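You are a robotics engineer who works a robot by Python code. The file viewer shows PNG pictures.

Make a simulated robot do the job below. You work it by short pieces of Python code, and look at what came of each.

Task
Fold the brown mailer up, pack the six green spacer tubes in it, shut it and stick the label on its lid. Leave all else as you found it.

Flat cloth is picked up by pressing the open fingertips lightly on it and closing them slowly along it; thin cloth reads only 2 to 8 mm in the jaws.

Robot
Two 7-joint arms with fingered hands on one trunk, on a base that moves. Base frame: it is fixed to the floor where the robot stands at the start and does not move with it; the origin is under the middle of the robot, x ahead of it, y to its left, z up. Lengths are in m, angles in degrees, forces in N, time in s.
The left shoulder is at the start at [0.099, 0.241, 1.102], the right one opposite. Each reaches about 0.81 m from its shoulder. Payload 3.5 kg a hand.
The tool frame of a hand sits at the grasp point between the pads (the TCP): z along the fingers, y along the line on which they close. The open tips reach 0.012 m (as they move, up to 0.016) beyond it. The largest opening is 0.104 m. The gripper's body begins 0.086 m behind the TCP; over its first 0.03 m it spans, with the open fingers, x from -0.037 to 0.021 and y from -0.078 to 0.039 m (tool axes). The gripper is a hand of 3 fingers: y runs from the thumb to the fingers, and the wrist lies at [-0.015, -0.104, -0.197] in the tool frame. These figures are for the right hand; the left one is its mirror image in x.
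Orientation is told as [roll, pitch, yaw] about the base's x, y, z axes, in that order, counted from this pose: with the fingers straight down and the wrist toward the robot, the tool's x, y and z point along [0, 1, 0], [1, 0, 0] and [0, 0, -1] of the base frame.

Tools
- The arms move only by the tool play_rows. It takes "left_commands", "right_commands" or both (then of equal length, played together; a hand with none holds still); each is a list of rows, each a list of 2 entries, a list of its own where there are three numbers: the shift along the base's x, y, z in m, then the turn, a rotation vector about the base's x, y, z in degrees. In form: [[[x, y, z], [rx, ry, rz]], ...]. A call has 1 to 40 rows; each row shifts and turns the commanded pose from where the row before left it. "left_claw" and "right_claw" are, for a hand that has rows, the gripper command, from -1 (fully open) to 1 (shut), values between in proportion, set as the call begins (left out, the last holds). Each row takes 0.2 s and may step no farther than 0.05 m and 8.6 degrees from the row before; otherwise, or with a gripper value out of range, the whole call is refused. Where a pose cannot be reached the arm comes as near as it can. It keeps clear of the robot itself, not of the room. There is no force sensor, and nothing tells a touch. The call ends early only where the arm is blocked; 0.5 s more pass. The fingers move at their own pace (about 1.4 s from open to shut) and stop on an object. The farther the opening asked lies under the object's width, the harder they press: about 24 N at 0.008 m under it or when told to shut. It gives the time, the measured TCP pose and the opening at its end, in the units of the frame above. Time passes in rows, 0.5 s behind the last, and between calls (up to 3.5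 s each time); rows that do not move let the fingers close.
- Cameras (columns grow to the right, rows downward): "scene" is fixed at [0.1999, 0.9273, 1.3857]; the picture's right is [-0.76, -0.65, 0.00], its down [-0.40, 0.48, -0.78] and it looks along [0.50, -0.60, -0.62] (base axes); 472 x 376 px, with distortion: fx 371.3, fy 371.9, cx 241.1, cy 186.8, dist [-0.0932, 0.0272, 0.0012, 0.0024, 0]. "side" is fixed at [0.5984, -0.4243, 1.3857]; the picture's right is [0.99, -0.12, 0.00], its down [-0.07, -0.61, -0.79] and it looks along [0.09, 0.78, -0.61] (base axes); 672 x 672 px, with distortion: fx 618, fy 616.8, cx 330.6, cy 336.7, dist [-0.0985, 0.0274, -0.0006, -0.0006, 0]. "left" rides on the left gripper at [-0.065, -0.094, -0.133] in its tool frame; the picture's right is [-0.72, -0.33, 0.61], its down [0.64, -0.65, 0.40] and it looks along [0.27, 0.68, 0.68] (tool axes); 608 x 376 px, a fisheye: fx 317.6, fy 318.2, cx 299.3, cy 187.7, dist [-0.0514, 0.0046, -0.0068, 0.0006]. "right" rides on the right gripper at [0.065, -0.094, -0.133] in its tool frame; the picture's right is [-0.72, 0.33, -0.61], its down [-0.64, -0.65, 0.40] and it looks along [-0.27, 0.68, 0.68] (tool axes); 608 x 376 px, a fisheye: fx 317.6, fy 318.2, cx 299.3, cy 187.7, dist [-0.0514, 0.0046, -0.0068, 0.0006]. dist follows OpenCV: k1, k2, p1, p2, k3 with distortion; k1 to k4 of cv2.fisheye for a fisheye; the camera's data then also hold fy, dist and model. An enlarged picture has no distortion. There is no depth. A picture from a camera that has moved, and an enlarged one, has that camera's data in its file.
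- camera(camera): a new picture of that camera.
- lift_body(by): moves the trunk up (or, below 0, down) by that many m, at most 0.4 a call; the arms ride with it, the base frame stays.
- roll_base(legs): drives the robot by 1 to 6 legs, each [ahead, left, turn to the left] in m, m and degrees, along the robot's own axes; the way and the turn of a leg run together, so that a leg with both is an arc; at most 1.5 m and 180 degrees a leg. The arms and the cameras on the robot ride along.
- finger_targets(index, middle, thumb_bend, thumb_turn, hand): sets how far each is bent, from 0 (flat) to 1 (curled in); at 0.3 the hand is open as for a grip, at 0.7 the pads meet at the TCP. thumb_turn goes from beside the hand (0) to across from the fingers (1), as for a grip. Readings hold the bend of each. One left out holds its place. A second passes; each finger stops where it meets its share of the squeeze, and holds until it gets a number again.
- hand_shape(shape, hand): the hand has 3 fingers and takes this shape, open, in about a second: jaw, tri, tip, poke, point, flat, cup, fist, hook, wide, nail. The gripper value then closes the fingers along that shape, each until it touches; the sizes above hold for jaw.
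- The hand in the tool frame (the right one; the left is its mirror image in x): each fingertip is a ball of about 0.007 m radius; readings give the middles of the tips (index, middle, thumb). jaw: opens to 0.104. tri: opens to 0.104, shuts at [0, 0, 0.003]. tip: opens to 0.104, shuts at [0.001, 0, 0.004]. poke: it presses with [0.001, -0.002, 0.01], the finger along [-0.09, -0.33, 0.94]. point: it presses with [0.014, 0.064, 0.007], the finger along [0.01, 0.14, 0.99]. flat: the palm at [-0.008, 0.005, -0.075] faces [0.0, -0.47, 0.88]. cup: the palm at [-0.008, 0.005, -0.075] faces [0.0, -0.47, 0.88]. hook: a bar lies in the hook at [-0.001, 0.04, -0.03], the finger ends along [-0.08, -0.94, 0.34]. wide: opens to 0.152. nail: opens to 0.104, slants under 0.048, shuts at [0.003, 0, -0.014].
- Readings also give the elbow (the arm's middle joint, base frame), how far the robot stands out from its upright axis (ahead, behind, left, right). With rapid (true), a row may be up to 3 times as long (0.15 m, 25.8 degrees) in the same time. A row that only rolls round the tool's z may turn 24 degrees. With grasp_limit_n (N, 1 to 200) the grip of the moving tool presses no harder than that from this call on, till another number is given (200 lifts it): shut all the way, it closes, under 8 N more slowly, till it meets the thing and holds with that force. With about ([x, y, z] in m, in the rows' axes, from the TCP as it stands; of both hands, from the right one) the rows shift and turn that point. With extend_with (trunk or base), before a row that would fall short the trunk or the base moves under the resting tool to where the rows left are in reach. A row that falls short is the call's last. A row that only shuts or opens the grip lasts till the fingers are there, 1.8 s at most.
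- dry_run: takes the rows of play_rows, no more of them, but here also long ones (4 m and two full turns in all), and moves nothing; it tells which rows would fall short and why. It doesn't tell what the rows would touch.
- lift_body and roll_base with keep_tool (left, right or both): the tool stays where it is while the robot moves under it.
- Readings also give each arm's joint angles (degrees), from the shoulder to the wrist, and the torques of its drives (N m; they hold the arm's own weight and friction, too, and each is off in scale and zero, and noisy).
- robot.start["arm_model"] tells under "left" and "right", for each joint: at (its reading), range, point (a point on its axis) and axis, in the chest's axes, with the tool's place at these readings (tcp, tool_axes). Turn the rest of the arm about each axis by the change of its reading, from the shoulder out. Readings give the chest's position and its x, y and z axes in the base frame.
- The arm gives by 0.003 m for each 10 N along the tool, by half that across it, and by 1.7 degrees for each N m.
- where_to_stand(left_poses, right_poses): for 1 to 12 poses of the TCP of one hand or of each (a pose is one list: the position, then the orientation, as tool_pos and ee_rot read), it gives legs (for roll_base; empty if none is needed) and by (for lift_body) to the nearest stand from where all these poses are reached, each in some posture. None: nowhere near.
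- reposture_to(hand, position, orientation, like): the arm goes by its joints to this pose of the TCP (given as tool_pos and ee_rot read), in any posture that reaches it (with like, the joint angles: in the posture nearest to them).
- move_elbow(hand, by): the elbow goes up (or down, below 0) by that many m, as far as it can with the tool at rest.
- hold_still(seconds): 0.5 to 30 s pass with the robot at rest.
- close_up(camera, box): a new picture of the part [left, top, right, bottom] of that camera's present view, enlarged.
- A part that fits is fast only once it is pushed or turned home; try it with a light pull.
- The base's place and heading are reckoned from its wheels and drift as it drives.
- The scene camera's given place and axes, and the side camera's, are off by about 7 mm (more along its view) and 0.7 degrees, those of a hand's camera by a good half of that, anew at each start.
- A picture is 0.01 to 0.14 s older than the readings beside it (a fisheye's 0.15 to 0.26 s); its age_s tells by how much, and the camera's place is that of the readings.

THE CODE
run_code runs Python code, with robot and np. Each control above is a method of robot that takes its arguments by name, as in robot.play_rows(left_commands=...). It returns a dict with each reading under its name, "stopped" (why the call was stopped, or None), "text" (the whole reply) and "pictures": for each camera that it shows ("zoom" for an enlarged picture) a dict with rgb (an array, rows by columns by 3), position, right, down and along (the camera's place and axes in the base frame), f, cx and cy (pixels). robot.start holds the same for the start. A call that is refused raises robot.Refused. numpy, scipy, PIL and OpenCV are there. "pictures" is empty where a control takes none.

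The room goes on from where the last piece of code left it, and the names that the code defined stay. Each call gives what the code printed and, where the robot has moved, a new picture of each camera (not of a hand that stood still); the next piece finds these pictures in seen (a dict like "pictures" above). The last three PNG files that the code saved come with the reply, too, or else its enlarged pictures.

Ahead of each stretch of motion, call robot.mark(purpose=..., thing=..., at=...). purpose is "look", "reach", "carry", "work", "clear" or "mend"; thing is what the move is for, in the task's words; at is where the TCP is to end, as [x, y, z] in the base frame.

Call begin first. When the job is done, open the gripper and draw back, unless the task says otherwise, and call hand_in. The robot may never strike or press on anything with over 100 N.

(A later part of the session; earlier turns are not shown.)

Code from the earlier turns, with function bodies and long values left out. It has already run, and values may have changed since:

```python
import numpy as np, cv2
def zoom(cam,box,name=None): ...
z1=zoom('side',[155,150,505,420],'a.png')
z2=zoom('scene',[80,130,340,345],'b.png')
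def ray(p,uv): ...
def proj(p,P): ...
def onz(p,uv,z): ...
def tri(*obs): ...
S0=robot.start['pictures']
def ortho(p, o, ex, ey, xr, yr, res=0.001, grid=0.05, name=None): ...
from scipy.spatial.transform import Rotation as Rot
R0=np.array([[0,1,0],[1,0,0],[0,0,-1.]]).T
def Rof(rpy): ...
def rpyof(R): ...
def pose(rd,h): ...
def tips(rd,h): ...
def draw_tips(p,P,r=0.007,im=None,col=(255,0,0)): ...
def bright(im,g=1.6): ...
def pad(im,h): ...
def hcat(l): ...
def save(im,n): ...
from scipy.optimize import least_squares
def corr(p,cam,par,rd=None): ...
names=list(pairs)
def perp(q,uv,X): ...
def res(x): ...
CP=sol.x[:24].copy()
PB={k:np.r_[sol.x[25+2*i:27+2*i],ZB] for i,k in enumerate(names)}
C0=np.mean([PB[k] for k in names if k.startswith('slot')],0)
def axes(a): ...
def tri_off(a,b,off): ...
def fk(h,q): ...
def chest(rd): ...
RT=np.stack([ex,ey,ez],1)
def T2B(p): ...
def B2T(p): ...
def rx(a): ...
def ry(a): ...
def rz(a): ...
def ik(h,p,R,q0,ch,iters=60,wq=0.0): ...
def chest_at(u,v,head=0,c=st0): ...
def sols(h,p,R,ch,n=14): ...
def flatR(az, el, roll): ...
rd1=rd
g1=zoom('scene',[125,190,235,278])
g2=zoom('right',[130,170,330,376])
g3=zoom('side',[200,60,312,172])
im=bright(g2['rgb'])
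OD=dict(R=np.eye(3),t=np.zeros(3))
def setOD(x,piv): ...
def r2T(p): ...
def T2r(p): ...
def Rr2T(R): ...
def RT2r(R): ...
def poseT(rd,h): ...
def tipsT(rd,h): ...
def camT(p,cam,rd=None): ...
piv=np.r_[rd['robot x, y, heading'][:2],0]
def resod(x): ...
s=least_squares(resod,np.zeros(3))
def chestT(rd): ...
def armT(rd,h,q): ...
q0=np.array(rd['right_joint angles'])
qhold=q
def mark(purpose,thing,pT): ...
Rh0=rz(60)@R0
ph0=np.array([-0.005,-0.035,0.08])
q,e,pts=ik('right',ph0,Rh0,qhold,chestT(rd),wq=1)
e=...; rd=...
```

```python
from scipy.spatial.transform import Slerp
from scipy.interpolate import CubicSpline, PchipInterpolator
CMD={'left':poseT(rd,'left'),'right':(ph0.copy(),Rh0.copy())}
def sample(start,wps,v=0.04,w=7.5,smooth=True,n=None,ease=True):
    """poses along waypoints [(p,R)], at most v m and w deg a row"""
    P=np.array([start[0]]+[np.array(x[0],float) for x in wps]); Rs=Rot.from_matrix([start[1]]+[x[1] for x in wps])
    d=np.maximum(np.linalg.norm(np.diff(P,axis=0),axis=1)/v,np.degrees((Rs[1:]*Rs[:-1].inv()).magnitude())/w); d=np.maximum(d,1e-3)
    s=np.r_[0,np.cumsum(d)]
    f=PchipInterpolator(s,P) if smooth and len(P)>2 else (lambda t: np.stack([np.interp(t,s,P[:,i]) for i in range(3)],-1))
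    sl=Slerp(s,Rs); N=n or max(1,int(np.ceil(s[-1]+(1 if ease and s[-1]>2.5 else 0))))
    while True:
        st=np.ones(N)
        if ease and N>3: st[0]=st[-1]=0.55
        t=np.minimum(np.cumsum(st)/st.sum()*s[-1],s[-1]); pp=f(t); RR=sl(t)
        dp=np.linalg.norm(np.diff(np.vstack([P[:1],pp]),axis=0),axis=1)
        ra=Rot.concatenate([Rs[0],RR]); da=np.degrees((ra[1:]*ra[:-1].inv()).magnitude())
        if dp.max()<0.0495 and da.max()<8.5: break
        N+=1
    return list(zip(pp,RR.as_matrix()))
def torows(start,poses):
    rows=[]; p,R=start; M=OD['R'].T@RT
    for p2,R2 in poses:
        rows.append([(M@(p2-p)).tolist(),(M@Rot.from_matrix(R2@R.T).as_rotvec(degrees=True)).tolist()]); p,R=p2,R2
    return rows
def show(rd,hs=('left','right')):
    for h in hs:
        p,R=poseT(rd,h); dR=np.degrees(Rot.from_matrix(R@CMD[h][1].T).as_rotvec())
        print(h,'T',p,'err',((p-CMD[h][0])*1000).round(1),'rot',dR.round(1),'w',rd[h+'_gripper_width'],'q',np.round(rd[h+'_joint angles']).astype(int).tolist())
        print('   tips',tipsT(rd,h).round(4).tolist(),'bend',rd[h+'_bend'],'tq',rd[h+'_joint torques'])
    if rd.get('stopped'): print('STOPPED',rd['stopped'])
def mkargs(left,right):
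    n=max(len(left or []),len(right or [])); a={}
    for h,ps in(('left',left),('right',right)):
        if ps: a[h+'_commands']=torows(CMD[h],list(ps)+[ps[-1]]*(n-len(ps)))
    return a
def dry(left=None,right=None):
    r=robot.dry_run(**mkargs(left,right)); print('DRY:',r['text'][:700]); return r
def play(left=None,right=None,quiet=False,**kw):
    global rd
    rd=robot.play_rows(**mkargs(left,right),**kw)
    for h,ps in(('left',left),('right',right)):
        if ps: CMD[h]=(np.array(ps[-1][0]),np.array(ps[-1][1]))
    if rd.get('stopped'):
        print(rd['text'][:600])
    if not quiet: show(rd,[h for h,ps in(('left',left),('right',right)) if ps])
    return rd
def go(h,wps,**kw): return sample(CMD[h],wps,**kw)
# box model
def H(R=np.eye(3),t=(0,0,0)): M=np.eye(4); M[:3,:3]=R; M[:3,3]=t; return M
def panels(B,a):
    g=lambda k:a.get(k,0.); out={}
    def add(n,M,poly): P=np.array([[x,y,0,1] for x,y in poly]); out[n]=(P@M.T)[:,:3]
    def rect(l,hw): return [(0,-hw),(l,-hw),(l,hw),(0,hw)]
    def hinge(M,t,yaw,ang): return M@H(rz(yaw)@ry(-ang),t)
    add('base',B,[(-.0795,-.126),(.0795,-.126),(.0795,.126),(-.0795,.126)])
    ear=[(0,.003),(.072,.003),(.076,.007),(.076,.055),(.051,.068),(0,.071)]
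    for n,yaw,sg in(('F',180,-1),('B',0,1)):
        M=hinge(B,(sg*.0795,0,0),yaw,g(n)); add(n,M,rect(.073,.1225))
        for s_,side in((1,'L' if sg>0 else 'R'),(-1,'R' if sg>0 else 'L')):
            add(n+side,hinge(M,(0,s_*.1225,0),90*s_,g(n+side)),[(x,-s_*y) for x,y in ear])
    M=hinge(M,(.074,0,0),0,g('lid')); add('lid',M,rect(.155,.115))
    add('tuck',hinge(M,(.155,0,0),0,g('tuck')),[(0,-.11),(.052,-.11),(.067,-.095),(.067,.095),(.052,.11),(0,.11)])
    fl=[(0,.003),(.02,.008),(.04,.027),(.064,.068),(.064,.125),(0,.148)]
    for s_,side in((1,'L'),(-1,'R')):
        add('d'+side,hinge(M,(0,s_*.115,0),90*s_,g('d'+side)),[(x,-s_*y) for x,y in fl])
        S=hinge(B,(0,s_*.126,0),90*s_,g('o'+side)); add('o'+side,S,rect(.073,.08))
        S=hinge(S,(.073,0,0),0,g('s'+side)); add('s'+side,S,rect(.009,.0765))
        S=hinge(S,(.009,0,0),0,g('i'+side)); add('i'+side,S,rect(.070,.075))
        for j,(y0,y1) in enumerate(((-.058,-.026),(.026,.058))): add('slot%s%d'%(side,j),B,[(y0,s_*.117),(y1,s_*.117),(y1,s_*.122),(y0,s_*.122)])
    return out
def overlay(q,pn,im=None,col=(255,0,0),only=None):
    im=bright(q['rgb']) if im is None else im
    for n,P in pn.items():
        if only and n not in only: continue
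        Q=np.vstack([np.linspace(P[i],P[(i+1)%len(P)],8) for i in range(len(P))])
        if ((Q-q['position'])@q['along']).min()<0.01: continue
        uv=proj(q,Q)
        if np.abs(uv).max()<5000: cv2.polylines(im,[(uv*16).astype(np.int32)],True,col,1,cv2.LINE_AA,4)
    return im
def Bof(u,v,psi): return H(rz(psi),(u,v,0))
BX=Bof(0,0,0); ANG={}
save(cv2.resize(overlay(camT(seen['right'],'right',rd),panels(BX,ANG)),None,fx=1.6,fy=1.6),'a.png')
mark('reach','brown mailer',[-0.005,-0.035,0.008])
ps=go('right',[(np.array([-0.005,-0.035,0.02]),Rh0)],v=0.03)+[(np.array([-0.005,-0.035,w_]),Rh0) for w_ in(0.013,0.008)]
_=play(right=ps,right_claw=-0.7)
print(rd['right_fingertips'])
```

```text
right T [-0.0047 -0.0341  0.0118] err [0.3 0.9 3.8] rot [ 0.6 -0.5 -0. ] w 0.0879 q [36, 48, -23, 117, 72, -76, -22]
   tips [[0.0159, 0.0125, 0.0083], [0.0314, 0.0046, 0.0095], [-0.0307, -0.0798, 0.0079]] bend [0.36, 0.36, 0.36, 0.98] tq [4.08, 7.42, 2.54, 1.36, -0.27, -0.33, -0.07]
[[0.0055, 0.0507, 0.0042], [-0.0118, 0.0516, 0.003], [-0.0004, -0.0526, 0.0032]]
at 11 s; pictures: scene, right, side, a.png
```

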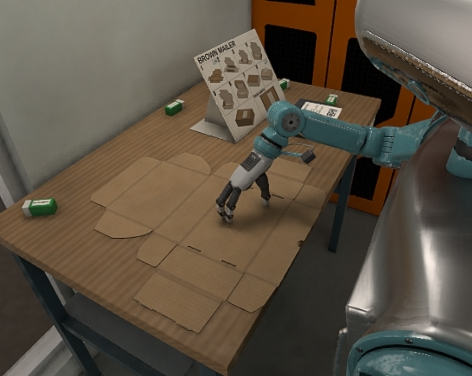

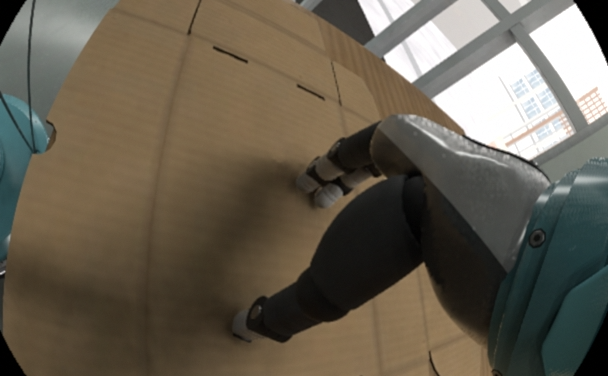

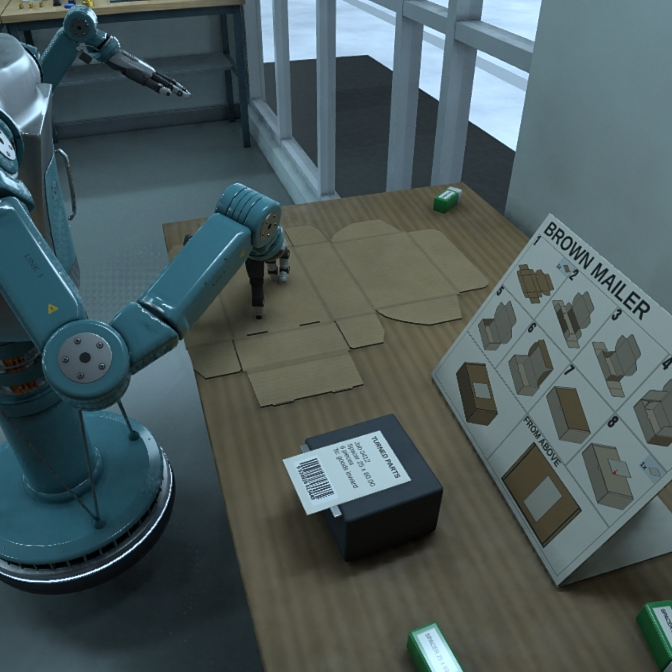

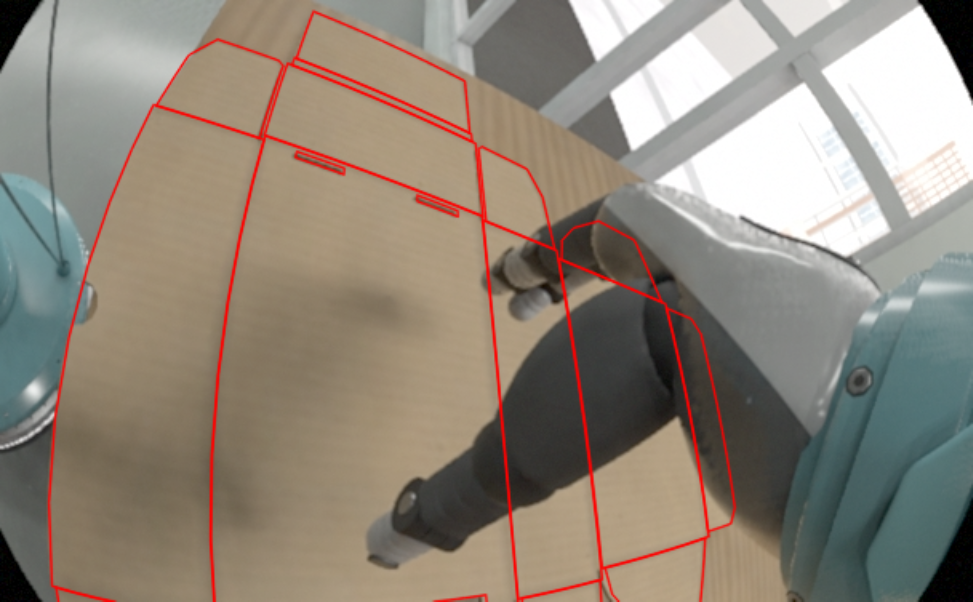

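```python
def BP(p,B=None): B=BX if B is None else B; return B[:3,:3]@np.array(p,float)+B[:3,3]
def BR(R,B=None): B=BX if B is None else B; return B[:3,:3]@R
def inB(p,B=None): B=BX if B is None else B; return (np.array(p,float)-B[:3,3])@B[:3,:3]
MT={'left':np.array([0.0109,0.1064,-0.0201]),'right':np.array([-0.0109,0.1064,-0.0201])}
IT={'left':np.array([-0.012,0.0982,-0.0254]),'right':np.array([0.012,0.0982,-0.0254])}
def at(tipB,RB,off,B=None):
    R=BR(RB,B); return BP(tipB,B)-R@off,R
Bt=Bof(-0.03,0.183,15)
holdB=(np.array([-0.005,-0.035,0.008]),Rh0)
psR=go('right',[(BP(holdB[0],Bt),BR(holdB[1],Bt))],v=0.016)
RF=flatR(-82,4,0)
w1=at([-0.20,0.25,0.02],flatR(-55,18,0),MT['left'],Bt); w2=at([-0.175,0.13,-0.035],RF,MT['left'],Bt)
psL=go('left',[w1,w2],v=0.04,w=7)
print(len(psR),len(psL))
q=rd['left_joint angles']
for p,R in psL:
    q,e,pts=ik('left',p,R,q,chestT(rd)); print(q.round(0),round(e,4),'tip',(p+R@MT['left']).round(3),'wr',pts[5].round(3),'el',pts[3].round(2))
_=dry(psL,psR)
```

```text
13 17
[ -15.   40.   69.  141.   76. -101.    2.] 0.0 tip [-0.053  0.636  0.14 ] wr [-0.266  0.651  0.313] el [-0.45  0.64  0.11]
[ -18.   29.   76.  143.   81. -103.   -7.] 0.0183 tip [-0.095  0.608  0.128] wr [-0.312  0.656  0.289] el [-0.49  0.59  0.08]
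[ -20.   17.   83.  143.   87. -103.  -17.] 0.0358 tip [-0.133  0.581  0.116] wr [-0.358  0.66   0.261] el [-0.52  0.54  0.06]
[ -22.    6.   87.  143.   92. -104.  -29.] 0.0431 tip [-0.166  0.554  0.104] wr [-0.4    0.652  0.234] el [-0.54  0.48  0.06]
[ -23.   -4.   91.  143.   97. -105.  -41.] 0.0426 tip [-0.194  0.528  0.093] wr [-0.434  0.637  0.211] el [-0.55  0.43  0.06]
[ -24.  -13.   92.  143.   99. -107.  -52.] 0.0371 tip [-0.219  0.502  0.081] wr [-0.459  0.618  0.192] el [-0.55  0.39  0.06]
[ -25.  -20.   93.  143.  100. -110.  -63.] 0.0289 tip [-0.239  0.476  0.069] wr [-0.474  0.6    0.177] el [-0.55  0.35  0.07]
[ -23.  -22.   94.  143.  100. -114.  -71.] 0.0188 tip [-0.256  0.451  0.058] wr [-0.478  0.592  0.169] el [-0.54  0.34  0.06]
[ -25.  -22.   90.  143.   99. -114.  -80.] 0.0367 tip [-0.269  0.427  0.046] wr [-0.473  0.593  0.166] el [-0.55  0.34  0.07]
[-60. -22.  56. 143. 104. -82. -95.] 0.0046 tip [-0.279  0.403  0.035] wr [-0.482  0.559  0.138] el [-0.64  0.34  0.2 ]
[ -63.  -22.   49.  141.  102.  -80. -101.] 0.0002 tip [-0.286  0.379  0.023] wr [-0.484  0.546  0.118] el [-0.64  0.34  0.21]
[ -61.  -21.   45.  139.  100.  -82. -105.] 0.0 tip [-0.29   0.356  0.013] wr [-0.477  0.541  0.096] el [-0.64  0.34  0.2 ]
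[ -57.  -18.   41.  136.   97.  -83. -106.] 0.0 tip [-0.287  0.334  0.002] wr [-0.459  0.537  0.073] el [-0.64  0.35  0.18]
[ -53.  -15.   36.  134.   93.  -85. -105.] 0.0 tip [-0.278  0.313 -0.008] wr [-0.432  0.533  0.05 ] el [-0.63  0.36  0.16]
[ -47.  -12.   32.  131.   90.  -85. -104.] 0.0 tip [-0.264  0.292 -0.019] wr [-0.399  0.528  0.027] el [-0.61  0.38  0.13]
[ -40.   -9.   27.  127.   87.  -86. -103.] 0.0 tip [-0.245  0.273 -0.029] wr [-0.36   0.521  0.004] el [-0.59  0.39  0.1 ]
[ -35.   -7.   25.  124.   86.  -87. -102.] 0.0 tip [-0.233  0.263 -0.035] wr [-0.336  0.517 -0.008] el [-0.58  0.4   0.08]
DRY: left hand would fall short: row 2, 3, 4, 5, 6, 7, 8, 9, 10, 11 (row 2: joint 4 at its end (1 is at the shoulder); short by 0.023 m and 2.0 degrees; another posture of the arm reaches the last pose; with extend_with the robot looks for a place from which the rows are in reach)
left fingertips at the last pose, as now bent (base frame): [[0.287, 0.679, 0.767], [0.312, 0.684, 0.766], [0.237, 0.701, 0.76]]
right fingertips at the last pose, as now bent (base frame): [[0.534, 0.664, 0.806], [0.551, 0.663, 0.807], [0.534, 0.56, 0.807]]
at 11 s; pictures: scene, side
```

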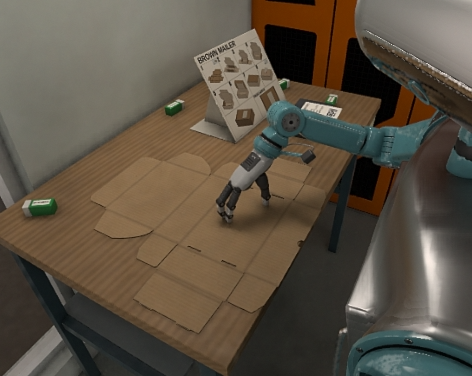

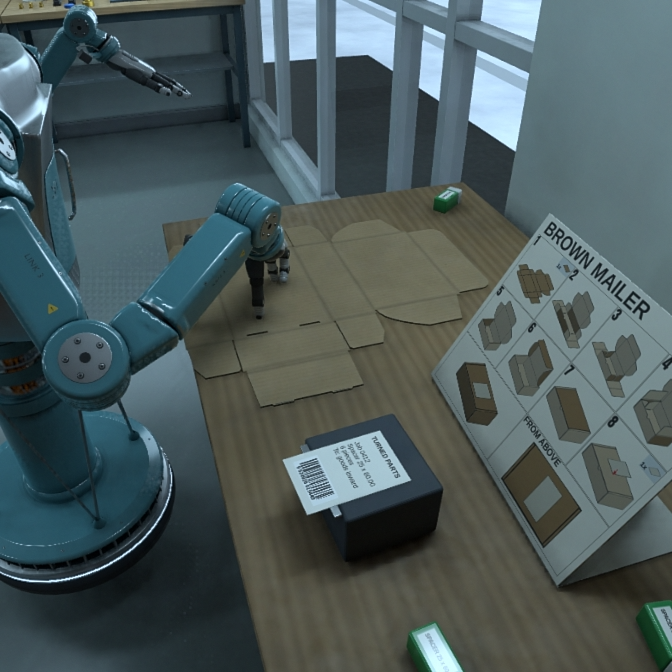

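```python
WR={'left':np.array([0.015,-0.104,-0.197]),'right':np.array([-0.015,-0.104,-0.197])}
def go(h,wps,off=None,start=None,**kw):
    st=CMD[h] if start is None else start
    if off is None: return sample(st,wps,**kw)
    f=lambda x:(x[0]+x[1]@off,x[1]); n=kw.pop('n',None)
    while True:
        ps=[(p-R@off,R) for p,R in sample(f(st),[f(x) for x in wps],n=n,**kw)]
        if np.linalg.norm(np.diff([st[0]]+[p for p,R in ps],axis=0),axis=1).max()<0.0495: return ps
        n=len(ps)+1
def ikpath(h,ps,off=None,step=1,q=None):
    q=rd[h+'_joint angles'] if q is None else q
    for i,(p,R) in enumerate(ps):
        q,e,pts=ik(h,p,R,q,chestT(rd),wq=0.3)
        if i%step==0 or i==len(ps)-1 or e>1e-3: print(i,q.round(0),round(e,4),'tip',inB(p+R@(np.zeros(3) if off is None else off)).round(3),'wr',pts[5].round(3),'el',pts[3].round(2))
    return q
Ra=rz(-62)@flatR(0,14,0); w1=(np.array([-0.27,0.635,0.15])-Ra@WR['left'],Ra)
w15=at([-0.185,0.175,0.02],flatR(-82,7,0),MT['left'],Bt)
psL=go('left',[w1,w15,w2],off=WR['left'],v=0.04,w=7)
psR=go('right',[(BP(holdB[0],Bt),BR(holdB[1],Bt))],n=len(psL))
BX=Bt; _=ikpath('left',psL,MT['left']); r=dry(psL,psR)
if 'short' not in r['text']:
    mark('carry','brown mailer',psR[-1][0]); _=play(psL,psR)
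    save(cv2.resize(overlay(camT(rd['pictures']['right'],'right',rd),panels(BX,ANG)),None,fx=1.6,fy=1.6),'a.png') if 'right' in rd['pictures'] else print(rd['pictures'].keys())
```

```text
0 [-13.  45.  63. 137.  75. -98.   3.] 0.0 tip [0.123 0.436 0.144] wr [-0.238  0.658  0.316] el [-0.44  0.66  0.12]
1 [-13.  43.  62. 137.  77. -94.  -2.] 0.0 tip [0.118 0.41  0.138] wr [-0.239  0.658  0.302] el [-0.44  0.65  0.11]
2 [-14.  40.  60. 137.  80. -92.  -9.] 0.0 tip [0.109 0.384 0.132] wr [-0.24   0.657  0.286] el [-0.45  0.64  0.1 ]
3 [-15.  37.  59. 137.  83. -90. -15.] 0.0 tip [0.096 0.359 0.126] wr [-0.242  0.656  0.27 ] el [-0.46  0.63  0.09]
4 [-15.  34.  57. 137.  86. -88. -22.] 0.0 tip [0.08  0.335 0.12 ] wr [-0.245  0.654  0.253] el [-0.46  0.61  0.08]
5 [-17.  31.  56. 137.  89. -87. -29.] 0.0 tip [0.061 0.313 0.113] wr [-0.248  0.651  0.235] el [-0.47  0.6   0.08]
6 [-18.  28.  54. 137.  92. -87. -37.] 0.0 tip [0.038 0.293 0.106] wr [-0.252  0.649  0.217] el [-0.48  0.59  0.07]
7 [-19.  25.  52. 137.  95. -88. -45.] 0.0 tip [0.013 0.274 0.098] wr [-0.257  0.645  0.198] el [-0.49  0.57  0.07]
8 [-21.  22.  50. 136.  98. -89. -53.] 0.0 tip [-0.015  0.258  0.09 ] wr [-0.262  0.642  0.178] el [-0.5   0.56  0.07]
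9 [-23.  19.  48. 135. 100. -90. -62.] 0.0 tip [-0.046  0.245  0.08 ] wr [-0.267  0.638  0.159] el [-0.51  0.55  0.07]
10 [-26.  16.  47. 135. 101. -91. -68.] 0.0 tip [-0.071  0.235  0.069] wr [-0.278  0.63   0.139] el [-0.53  0.53  0.07]
11 [-31.  10.  45. 136. 100. -91. -75.] 0.0 tip [-0.107  0.221  0.057] wr [-0.304  0.612  0.117] el [-0.56  0.5   0.07]
12 [-37.   3.  42. 137.  98. -92. -84.] 0.0 tip [-0.148  0.203  0.043] wr [-0.335  0.588  0.095] el [-0.58  0.46  0.09]
13 [-41.  -3.  37. 136.  95. -92. -92.] 0.0 tip [-0.179  0.182  0.026] wr [-0.355  0.564  0.07 ] el [-0.6   0.43  0.1 ]
14 [-40.  -5.  32. 133.  91. -91. -97.] 0.0 tip [-0.187  0.162  0.006] wr [-0.355  0.545  0.043] el [-0.6   0.41  0.1 ]
15 [ -38.   -6.   27.  128.   88.  -88. -101.] 0.0 tip [-0.182  0.142 -0.02 ] wr [-0.345  0.527  0.011] el [-0.59  0.41  0.09]
16 [ -35.   -6.   24.  124.   86.  -87. -102.] 0.0 tip [-0.175  0.13  -0.035] wr [-0.336  0.517 -0.008] el [-0.58  0.4   0.08]
DRY: every row is in reach
left fingertips at the last pose, as now bent (base frame): [[0.287, 0.679, 0.767], [0.312, 0.684, 0.766], [0.237, 0.701, 0.76]]
right fingertips at the last pose, as now bent (base frame): [[0.534, 0.664, 0.806], [0.551, 0.663, 0.807], [0.534, 0.561, 0.807]]
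left T [-0.2717  0.3299 -0.1092] err [0.8 0.6 2.6] rot [-0.1  0.   0.1] w 0.0 q [-42, 14, 12, 124, 97, -64, -102]
   tips [[-0.2566, 0.2641, -0.0325], [-0.2317, 0.2642, -0.0323], [-0.3019, 0.2962, -0.0385]] bend [0.0, 0.0, 0.7, 0.0] tq [-4.05, 1.72, 0.86, 4.06, 0.82, -0.29, 0.1]
right T [-0.0246  0.1469  0.0118] err [ 1.2 -1.   3.8] rot [ 0.7 -0.5 -0.4] w 0.0861 q [49, 23, -43, 115, 58, -84, -14]
   tips [[-0.0172, 0.1973, 0.009], [-0.0022, 0.1875, 0.01], [-0.0374, 0.0966, 0.0083]] bend [0.37, 0.4, 0.36, 0.98] tq [5.22, 0.19, 1.05, 1.51, 0.41, -0.24, -0.05]
dict_keys([])
at 15 s; pictures: scene, right, left, side
```

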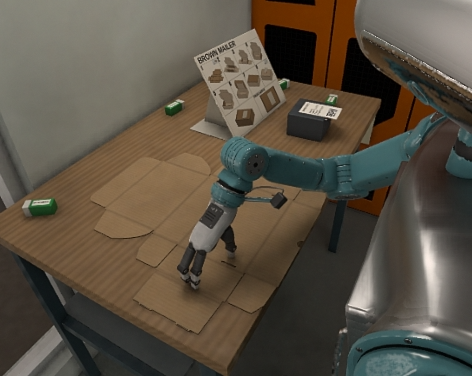

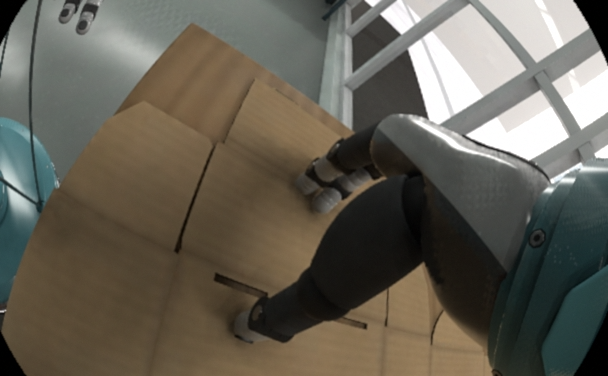

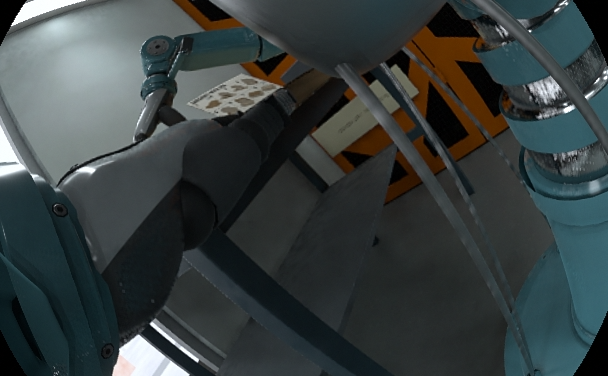

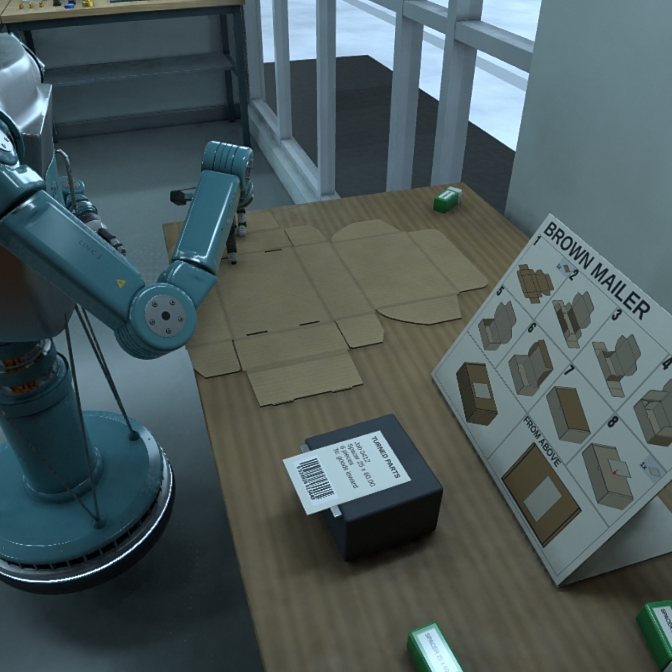

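```python
BX=Bof(0,0,0)
z1b=zoom('side',[155,150,505,420]); z2b=zoom('scene',[80,130,340,345])
def shift(a,b,c,r=30):
    f=lambda p: cv2.cvtColor(p['rgb'],cv2.COLOR_RGB2GRAY).astype(np.float32)[c[1]-r:c[1]+r,c[0]-r:c[0]+r]
    W=np.eye(2,3,dtype=np.float32); cc,W=cv2.findTransformECC(f(a),f(b),W,cv2.MOTION_TRANSLATION); return W[:,2].round(2),round(cc,3)
for c in[(297,411),(390,526),(580,400),(440,215),(560,175),(300,630)]: print('side',c,shift(z1,z1b,c))
for c in[(120,220),(45,170),(45,120)]: print('scene',c,shift(z2,z2b,c,25))
save(bright(z1b['rgb']),'a.png')
z=zoom('right',[150,150,400,376]); save(bright(z['rgb']),'b.png')
print(rd['text'])
```

```text
side (297, 411) (array([-0.66, -0.69], dtype=float32), 0.993)
side (390, 526) (array([-0.91, -0.81], dtype=float32), 0.998)
side (580, 400) (array([-0.34, -0.56], dtype=float32), 0.944)
side (440, 215) (array([-0.22, -0.41], dtype=float32), 0.883)
side (560, 175) (array([ 0.03, -0.03], dtype=float32), 0.999)
side (300, 630) (array([-0.05,  0.02], dtype=float32), 1.0)
scene (120, 220) (array([-0.52,  0.55], dtype=float32), 0.996)
scene (45, 170) (array([-0.32,  0.44], dtype=float32), 0.833)
scene (45, 120) (array([-0.36,  0.33], dtype=float32), 0.867)
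t: 14.9
left_tool_pos: [0.2597, 0.74, 0.6925]
left_ee_rot: [-0.1, -34.6, -55.1]
left_gripper_width: 0.0
left_shape: flat
left_bend: [0.0, 0.0, 0.7, 0.0]
left_fingertips: [[-0.012, 0.0982, -0.0254], [0.0109, 0.1064, -0.0201], [-0.0411, 0.0559, -0.0473]]
left_joint angles: [-42.3, 13.7, 11.8, 124.4, 96.8, -64.0, -102.5]
left_joint torques: [-4.05, 1.72, 0.86, 4.06, 0.82, -0.29, 0.1]
left_elbow: [-0.0866, 0.8468, 0.9131]
right_tool_pos: [0.5389, 0.6111, 0.8135]
right_ee_rot: [-0.3, -0.8, 86.3]
right_gripper_width: 0.0861
right_shape: jaw
right_bend: [0.37, 0.4, 0.36, 0.98]
right_fingertips: [[0.0063, 0.0505, 0.0035], [-0.0108, 0.0451, 0.0025], [-0.001, -0.0519, 0.0028]]
right_joint angles: [49.3, 22.9, -43.4, 114.8, 57.5, -84.0, -14.5]
right_joint torques: [5.22, 0.19, 1.05, 1.51, 0.41, -0.24, -0.05]
right_elbow: [0.441, 0.2782, 0.8869]
left joints allow a turn about the tool's z of: [140.0, -70.0]
right joints allow a turn about the tool's z of: [80.0, -180.0]
trunk travel left (down, up): [-0.2, 0.554]
robot x, y, heading: [0.0939, 0.5571, 10.7]
stands out: [0.49, 0.24, 0.389, 0.411]
chest position: [0.1722, 0.5723, 1.1062]
chest axes: [[0.9576, 0.185, -0.2208], [-0.1896, 0.9819, 0.0002], [0.2169, 0.0416, 0.9753]]
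at 15 s; pictures: a.png, b.png
```

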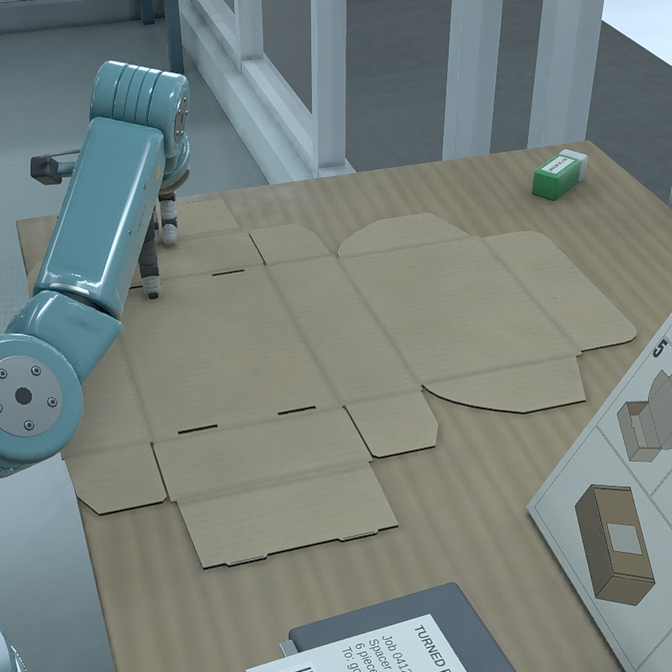

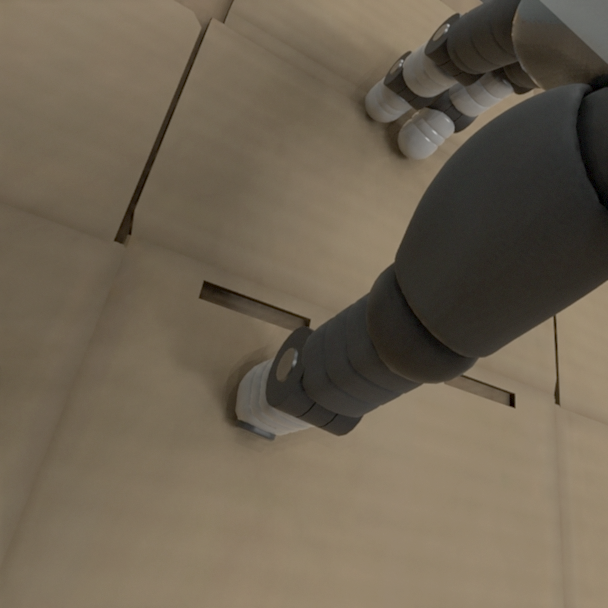

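```python
BX=Bof(-0.0007,0.0007,0)
Rp=rz(15.5)@R0; pushB=np.array([0.141,-0.188,0.0085])
mark('mend','brown mailer',pushB)
p0=CMD['right'][0]
wps=[(p0+[0.002,-0.008,0.03],rz(73)@R0),(np.array([0.07,-0.03,0.06]),rz(42)@R0),(pushB+[0.008,-0.009,0.035],Rp),(pushB+[0.008,-0.010,0.010],Rp)]
ps=go('right',wps,v=0.045,w=8)+[(pushB+[0.008,-0.010,0.004],Rp),(pushB+[0.008,-0.010,0.0],Rp)]
r=dry(right=ps)
if 'short' not in r['text']: _=play(right=ps,right_claw=-1)
def look(cam,box=None,name=None,pn=True,only=None,s=1):
    p=zoom(cam,box) if box else robot.camera(camera=cam)['pictures'][cam]
    q=camT(p,cam,rd); im=overlay(q,panels(BX,ANG),only=only) if pn else bright(p['rgb'])
    if s!=1: im=cv2.resize(im,None,fx=s,fy=s,interpolation=cv2.INTER_CUBIC)
    if name: save(im,name)
    return q,im
def boxat(cam,P,half):
    q=camT(seen_[cam],cam,rd); uv=proj(q,P)[0]; h,w=q['rgb'].shape[:2]; hy=half*(h/w if cam=='scene' else 1)
    x=min(max(uv[0],half),w-half); y=min(max(uv[1],hy),h-hy); return [int(x-half),int(y-hy),int(x+half),int(y+hy)]
seen_={'side':S0['side'],'scene':S0['scene']}
q,im=look('side',boxat('side',[0.14,-0.19,0],65),'a.png',pn=False)
```

```text
DRY: every row is in reach
right fingertips at the last pose, as now bent (base frame): [[0.82, 0.338, 0.806], [0.824, 0.321, 0.807], [0.733, 0.285, 0.807]]
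right T [ 0.1469 -0.1976  0.0093] err [-2.1  0.4  0.8] rot [0.2 0.1 0.3] w 0.1028 q [50, 43, -19, 83, 54, -72, -7]
   tips [[0.1978, -0.1769, 0.0056], [0.207, -0.1926, 0.0044], [0.0902, -0.2133, 0.0076]] bend [0.32, 0.3, 0.3, 0.97] tq [8.6, 7.33, 3.81, 3.03, 0.1, 0.25, -0.07]
at 18 s; pictures: scene, right, side, a.png
```

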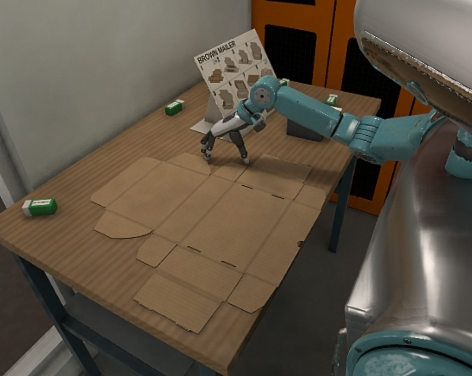

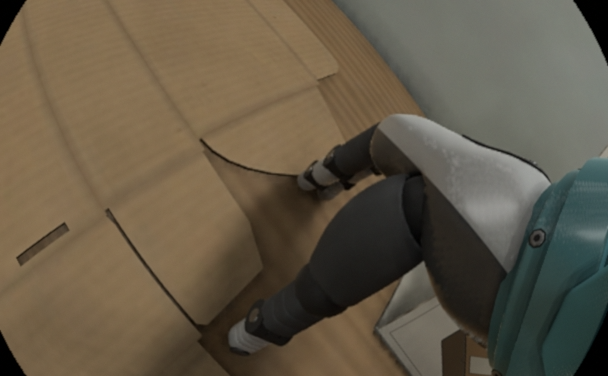

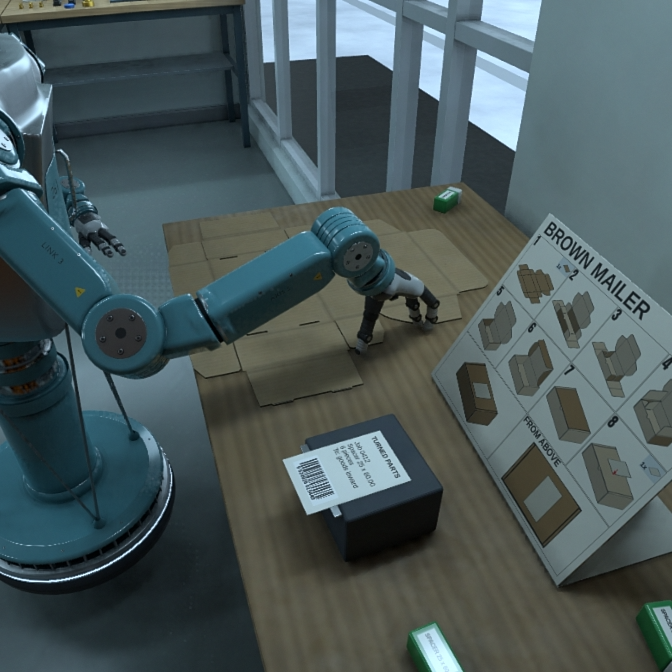

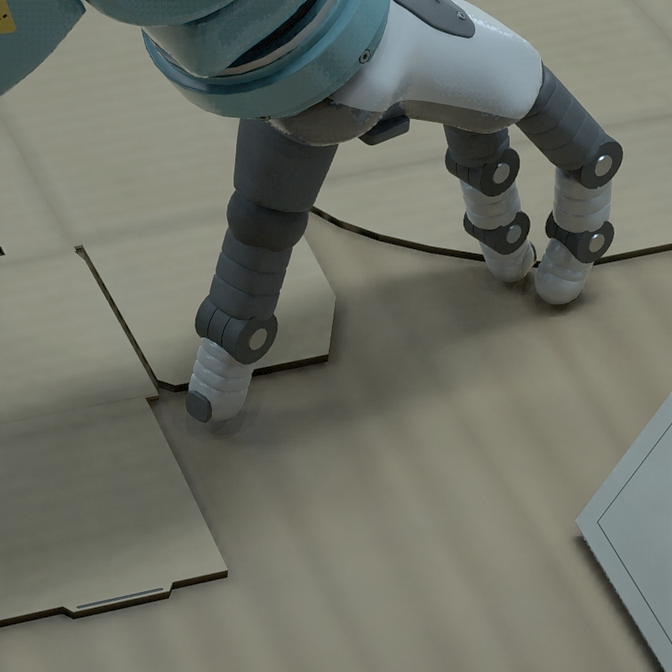

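```python
ft=np.array(rd['right_fingertips']); print(ft)
Rp2=rz(15.5)@ry(-1.3)@rx(-3)@R0
print(ft@Rp2.T)
pB=np.array([0.141,-0.188,0.0]); pB[2]=0.0038-(ft@Rp2.T)[:,2].mean(); print(pB)
B0=BX.copy()
def Bs(s): return Bof(-0.0007-0.029*s,0.0007+0.182*s,15*s)
def pushpose(s): return BP(pB,Bs(s)),BR(Rp2,Bs(s))
mark('carry','brown mailer',pushpose(1)[0])
ps=[(pB+[0.004,-0.005,0],Rp2),pushpose(0)]+[pushpose(s) for s in(0.04,0.1,0.16,0.22)]
_=play(right=ps)
BX=Bs(0.22)
q,im=look('side',boxat('side',[0.14,-0.12,0],90),'a.png')
```

```text
[[ 0.0061  0.0546  0.0037]
 [-0.0115  0.0592  0.0048]
 [ 0.0003 -0.0588  0.0017]]
[[ 0.0511  0.0203 -0.0028]
 [ 0.0603  0.0045 -0.0028]
 [-0.0567 -0.0155 -0.003 ]]
[ 0.141  -0.188   0.0067]
right T [ 0.1448 -0.1393  0.0089] err [ 0.3 -0.4  2.2] rot [-0.  -0.2 -0. ] w 0.104 q [48, 40, -23, 92, 46, -72, -1]
   tips [[0.2004, -0.1149, 0.0082], [0.2047, -0.1313, 0.0063], [0.0873, -0.1584, 0.0062]] bend [0.29, 0.3, 0.28, 0.97] tq [8.41, 5.76, 3.85, 3.4, 0.27, 0.36, -0.02]
at 20 s; pictures: scene, right, side, a.png
```

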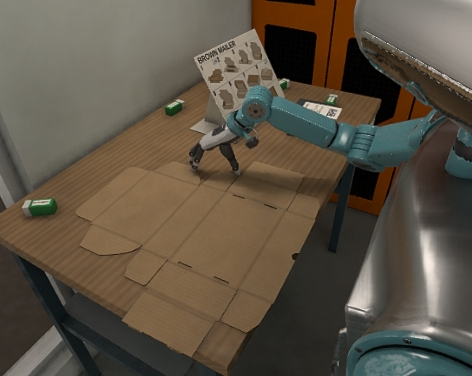

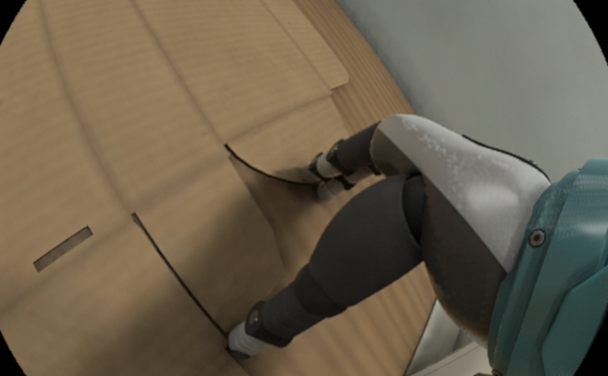

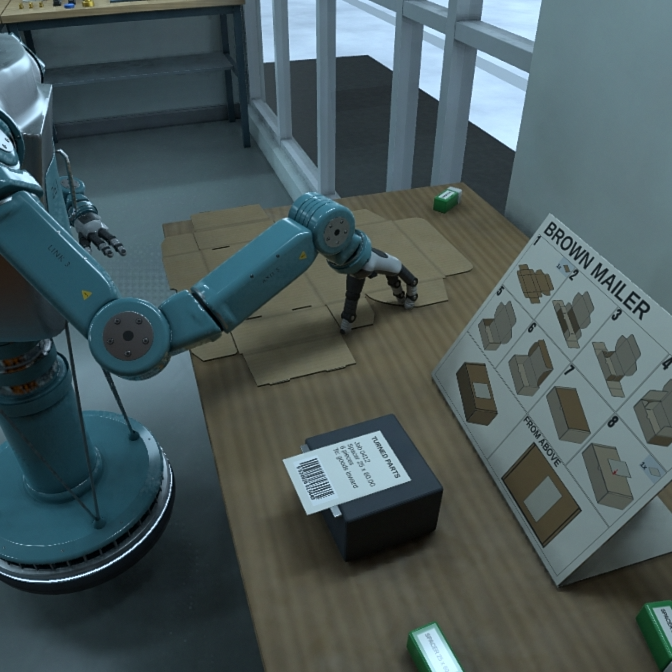

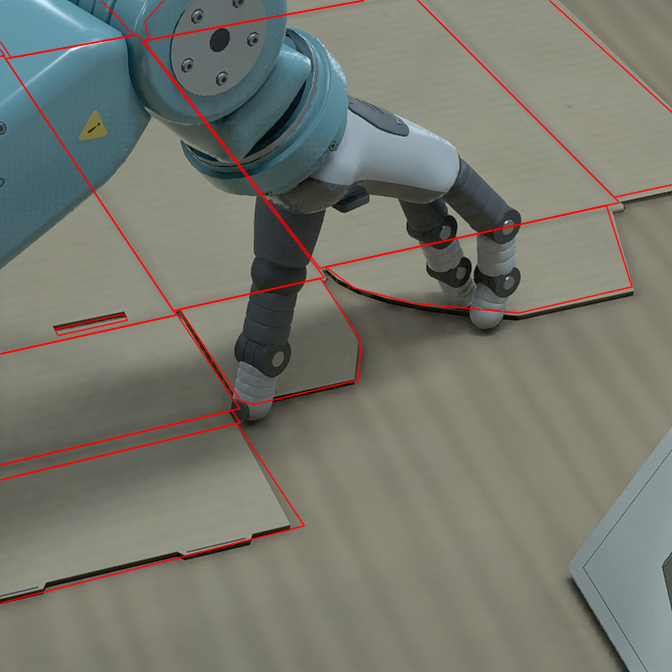

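```python
def fitbox(obs,x0=None):
    """obs: (cam dict in T, uv, point in box frame)"""
    x0=[BX[0,3],BX[1,3],np.degrees(np.arctan2(BX[1,0],BX[0,0]))] if x0 is None else x0
    s=least_squares(lambda x:np.concatenate([perp(q,uv,BP(P,Bof(*x))) for q,uv,P in obs])*1000,x0)
    print('box',s.x,'rms mm',np.sqrt(2*s.cost/len(obs)).round(2)); return Bof(*s.x)
BX=fitbox([(q,(290,526),(0.073,-0.278,0)),(q,(633,292),(0.2785,-0.179,0)),(q,(54,328),(0.026,-0.1195,0)),(q,(126,315),(0.058,-0.1195,0))])
print(inB(tipsT(rd,'right')))
q1,im1=look('side',boxat('side',BP([0.14,-0.18,0]),56),pn=False); q2,im2=look('right',[190,130,400,376],pn=False)
save(hcat([im1,im2]),'a.png'); _=look('scene',[60,140,320,347],'b.png',s=1.8)
```

```text
box [-0.0038  0.0441  1.8857] rms mm 0.51
[[ 0.1989 -0.1657  0.0082]
 [ 0.2027 -0.1822  0.0063]
 [ 0.0844 -0.2054  0.0062]]
at 20 s; pictures: a.png, b.png
```

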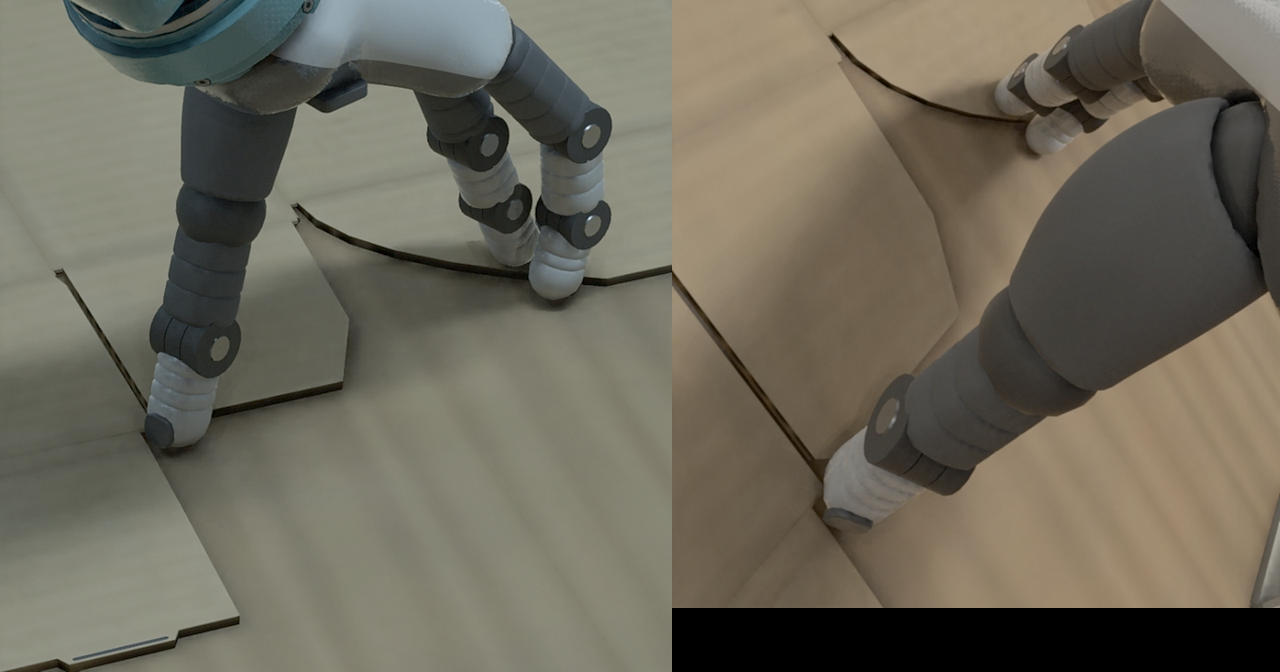

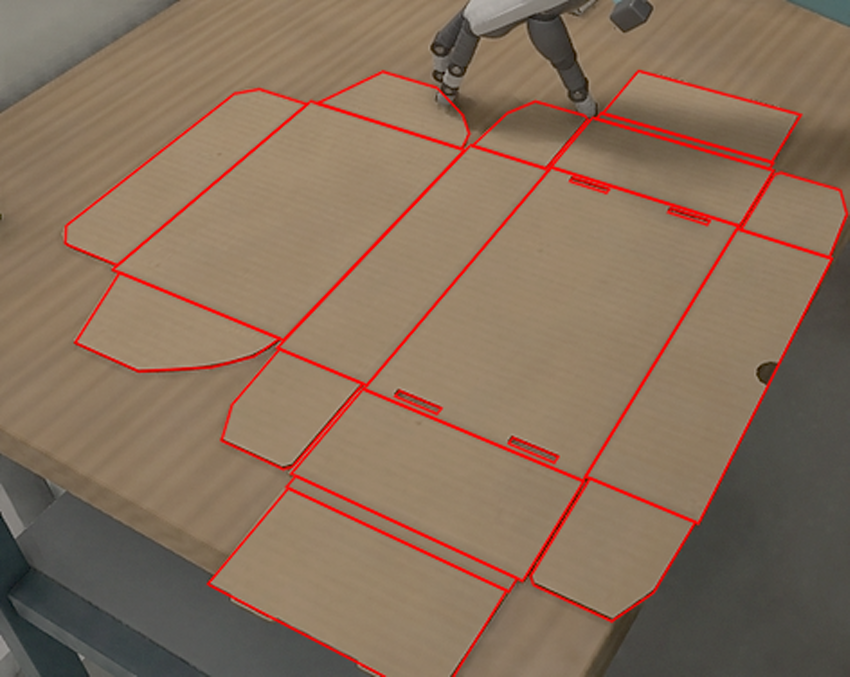

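```python
JT={'right':np.array([[0.0065,0.0573,0.0036],[-0.0106,0.0592,0.004],[0.0003,-0.0584,0.0026]])}; JT['left']=JT['right']*[-1,1,1]
th_=np.array([0.0846,-0.2054,0.0036]); md_=np.array([0.2,-0.1785,0.0036])
def resR(x): 
    R=rz(x[0])@ry(x[1])@rx(13)@R0; d=R@(JT['right'][1]-JT['right'][2]); e=md_-th_; return d/np.linalg.norm(d)-e/np.linalg.norm(e)
x=least_squares(resR,[15,0]).x; Rp3=rz(x[0])@ry(x[1])@rx(13)@R0; pB3=th_-Rp3@JT['right'][2]; print(x,pB3,pB3+JT['right']@Rp3.T)
b0=np.array([-0.0038,0.0441,1.8857]); b1=np.array([-0.03,0.183,15])
ss=np.r_[0.04,np.linspace(0.04,0.96,10)[1:],1]
ps=go('right',[(BP(pB3),BR(Rp3))],w=8.3,ease=False)+[(BP(pB3,Bof(*(b0+(b1-b0)*s))),BR(Rp3,Bof(*(b0+(b1-b0)*s)))) for s in ss]
r=dry(right=ps)
if 'short' not in r['text']:
    _=play(right=ps); BX=Bof(*b1)
    q1,_=look('scene',[10,140,290,363],'a.png',s=1.8); q2,_=look('side',boxat('side',BP([0.1,-0.1,0]),130),'b.png')
```

```text
[18.1271 -1.8586] [ 0.1403 -0.1881  0.008 ] [[ 0.1925 -0.1635  0.0078]
 [ 0.1996 -0.1786  0.0036]
 [ 0.0846 -0.2054  0.0036]]
DRY: every row is in reach
right fingertips at the last pose, as now bent (base frame): [[0.774, 0.588, 0.811], [0.785, 0.576, 0.805], [0.692, 0.498, 0.807]]
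right T [0.1549 0.0389 0.0112] err [0.7 1.3 3.2] rot [-0.  -0.5 -0.1] w 0.0944 q [57, 22, -29, 81, 55, -74, -4]
   tips [[0.1956, 0.0739, 0.0109], [0.2102, 0.0628, 0.0064], [0.1051, 0.0064, 0.0079]] bend [0.33, 0.3, 0.38, 0.98] tq [9.17, 0.1, 2.03, 2.69, 0.46, -0.06, -0.02]
at 24 s; pictures: scene, right, side, a.png, b.png
```

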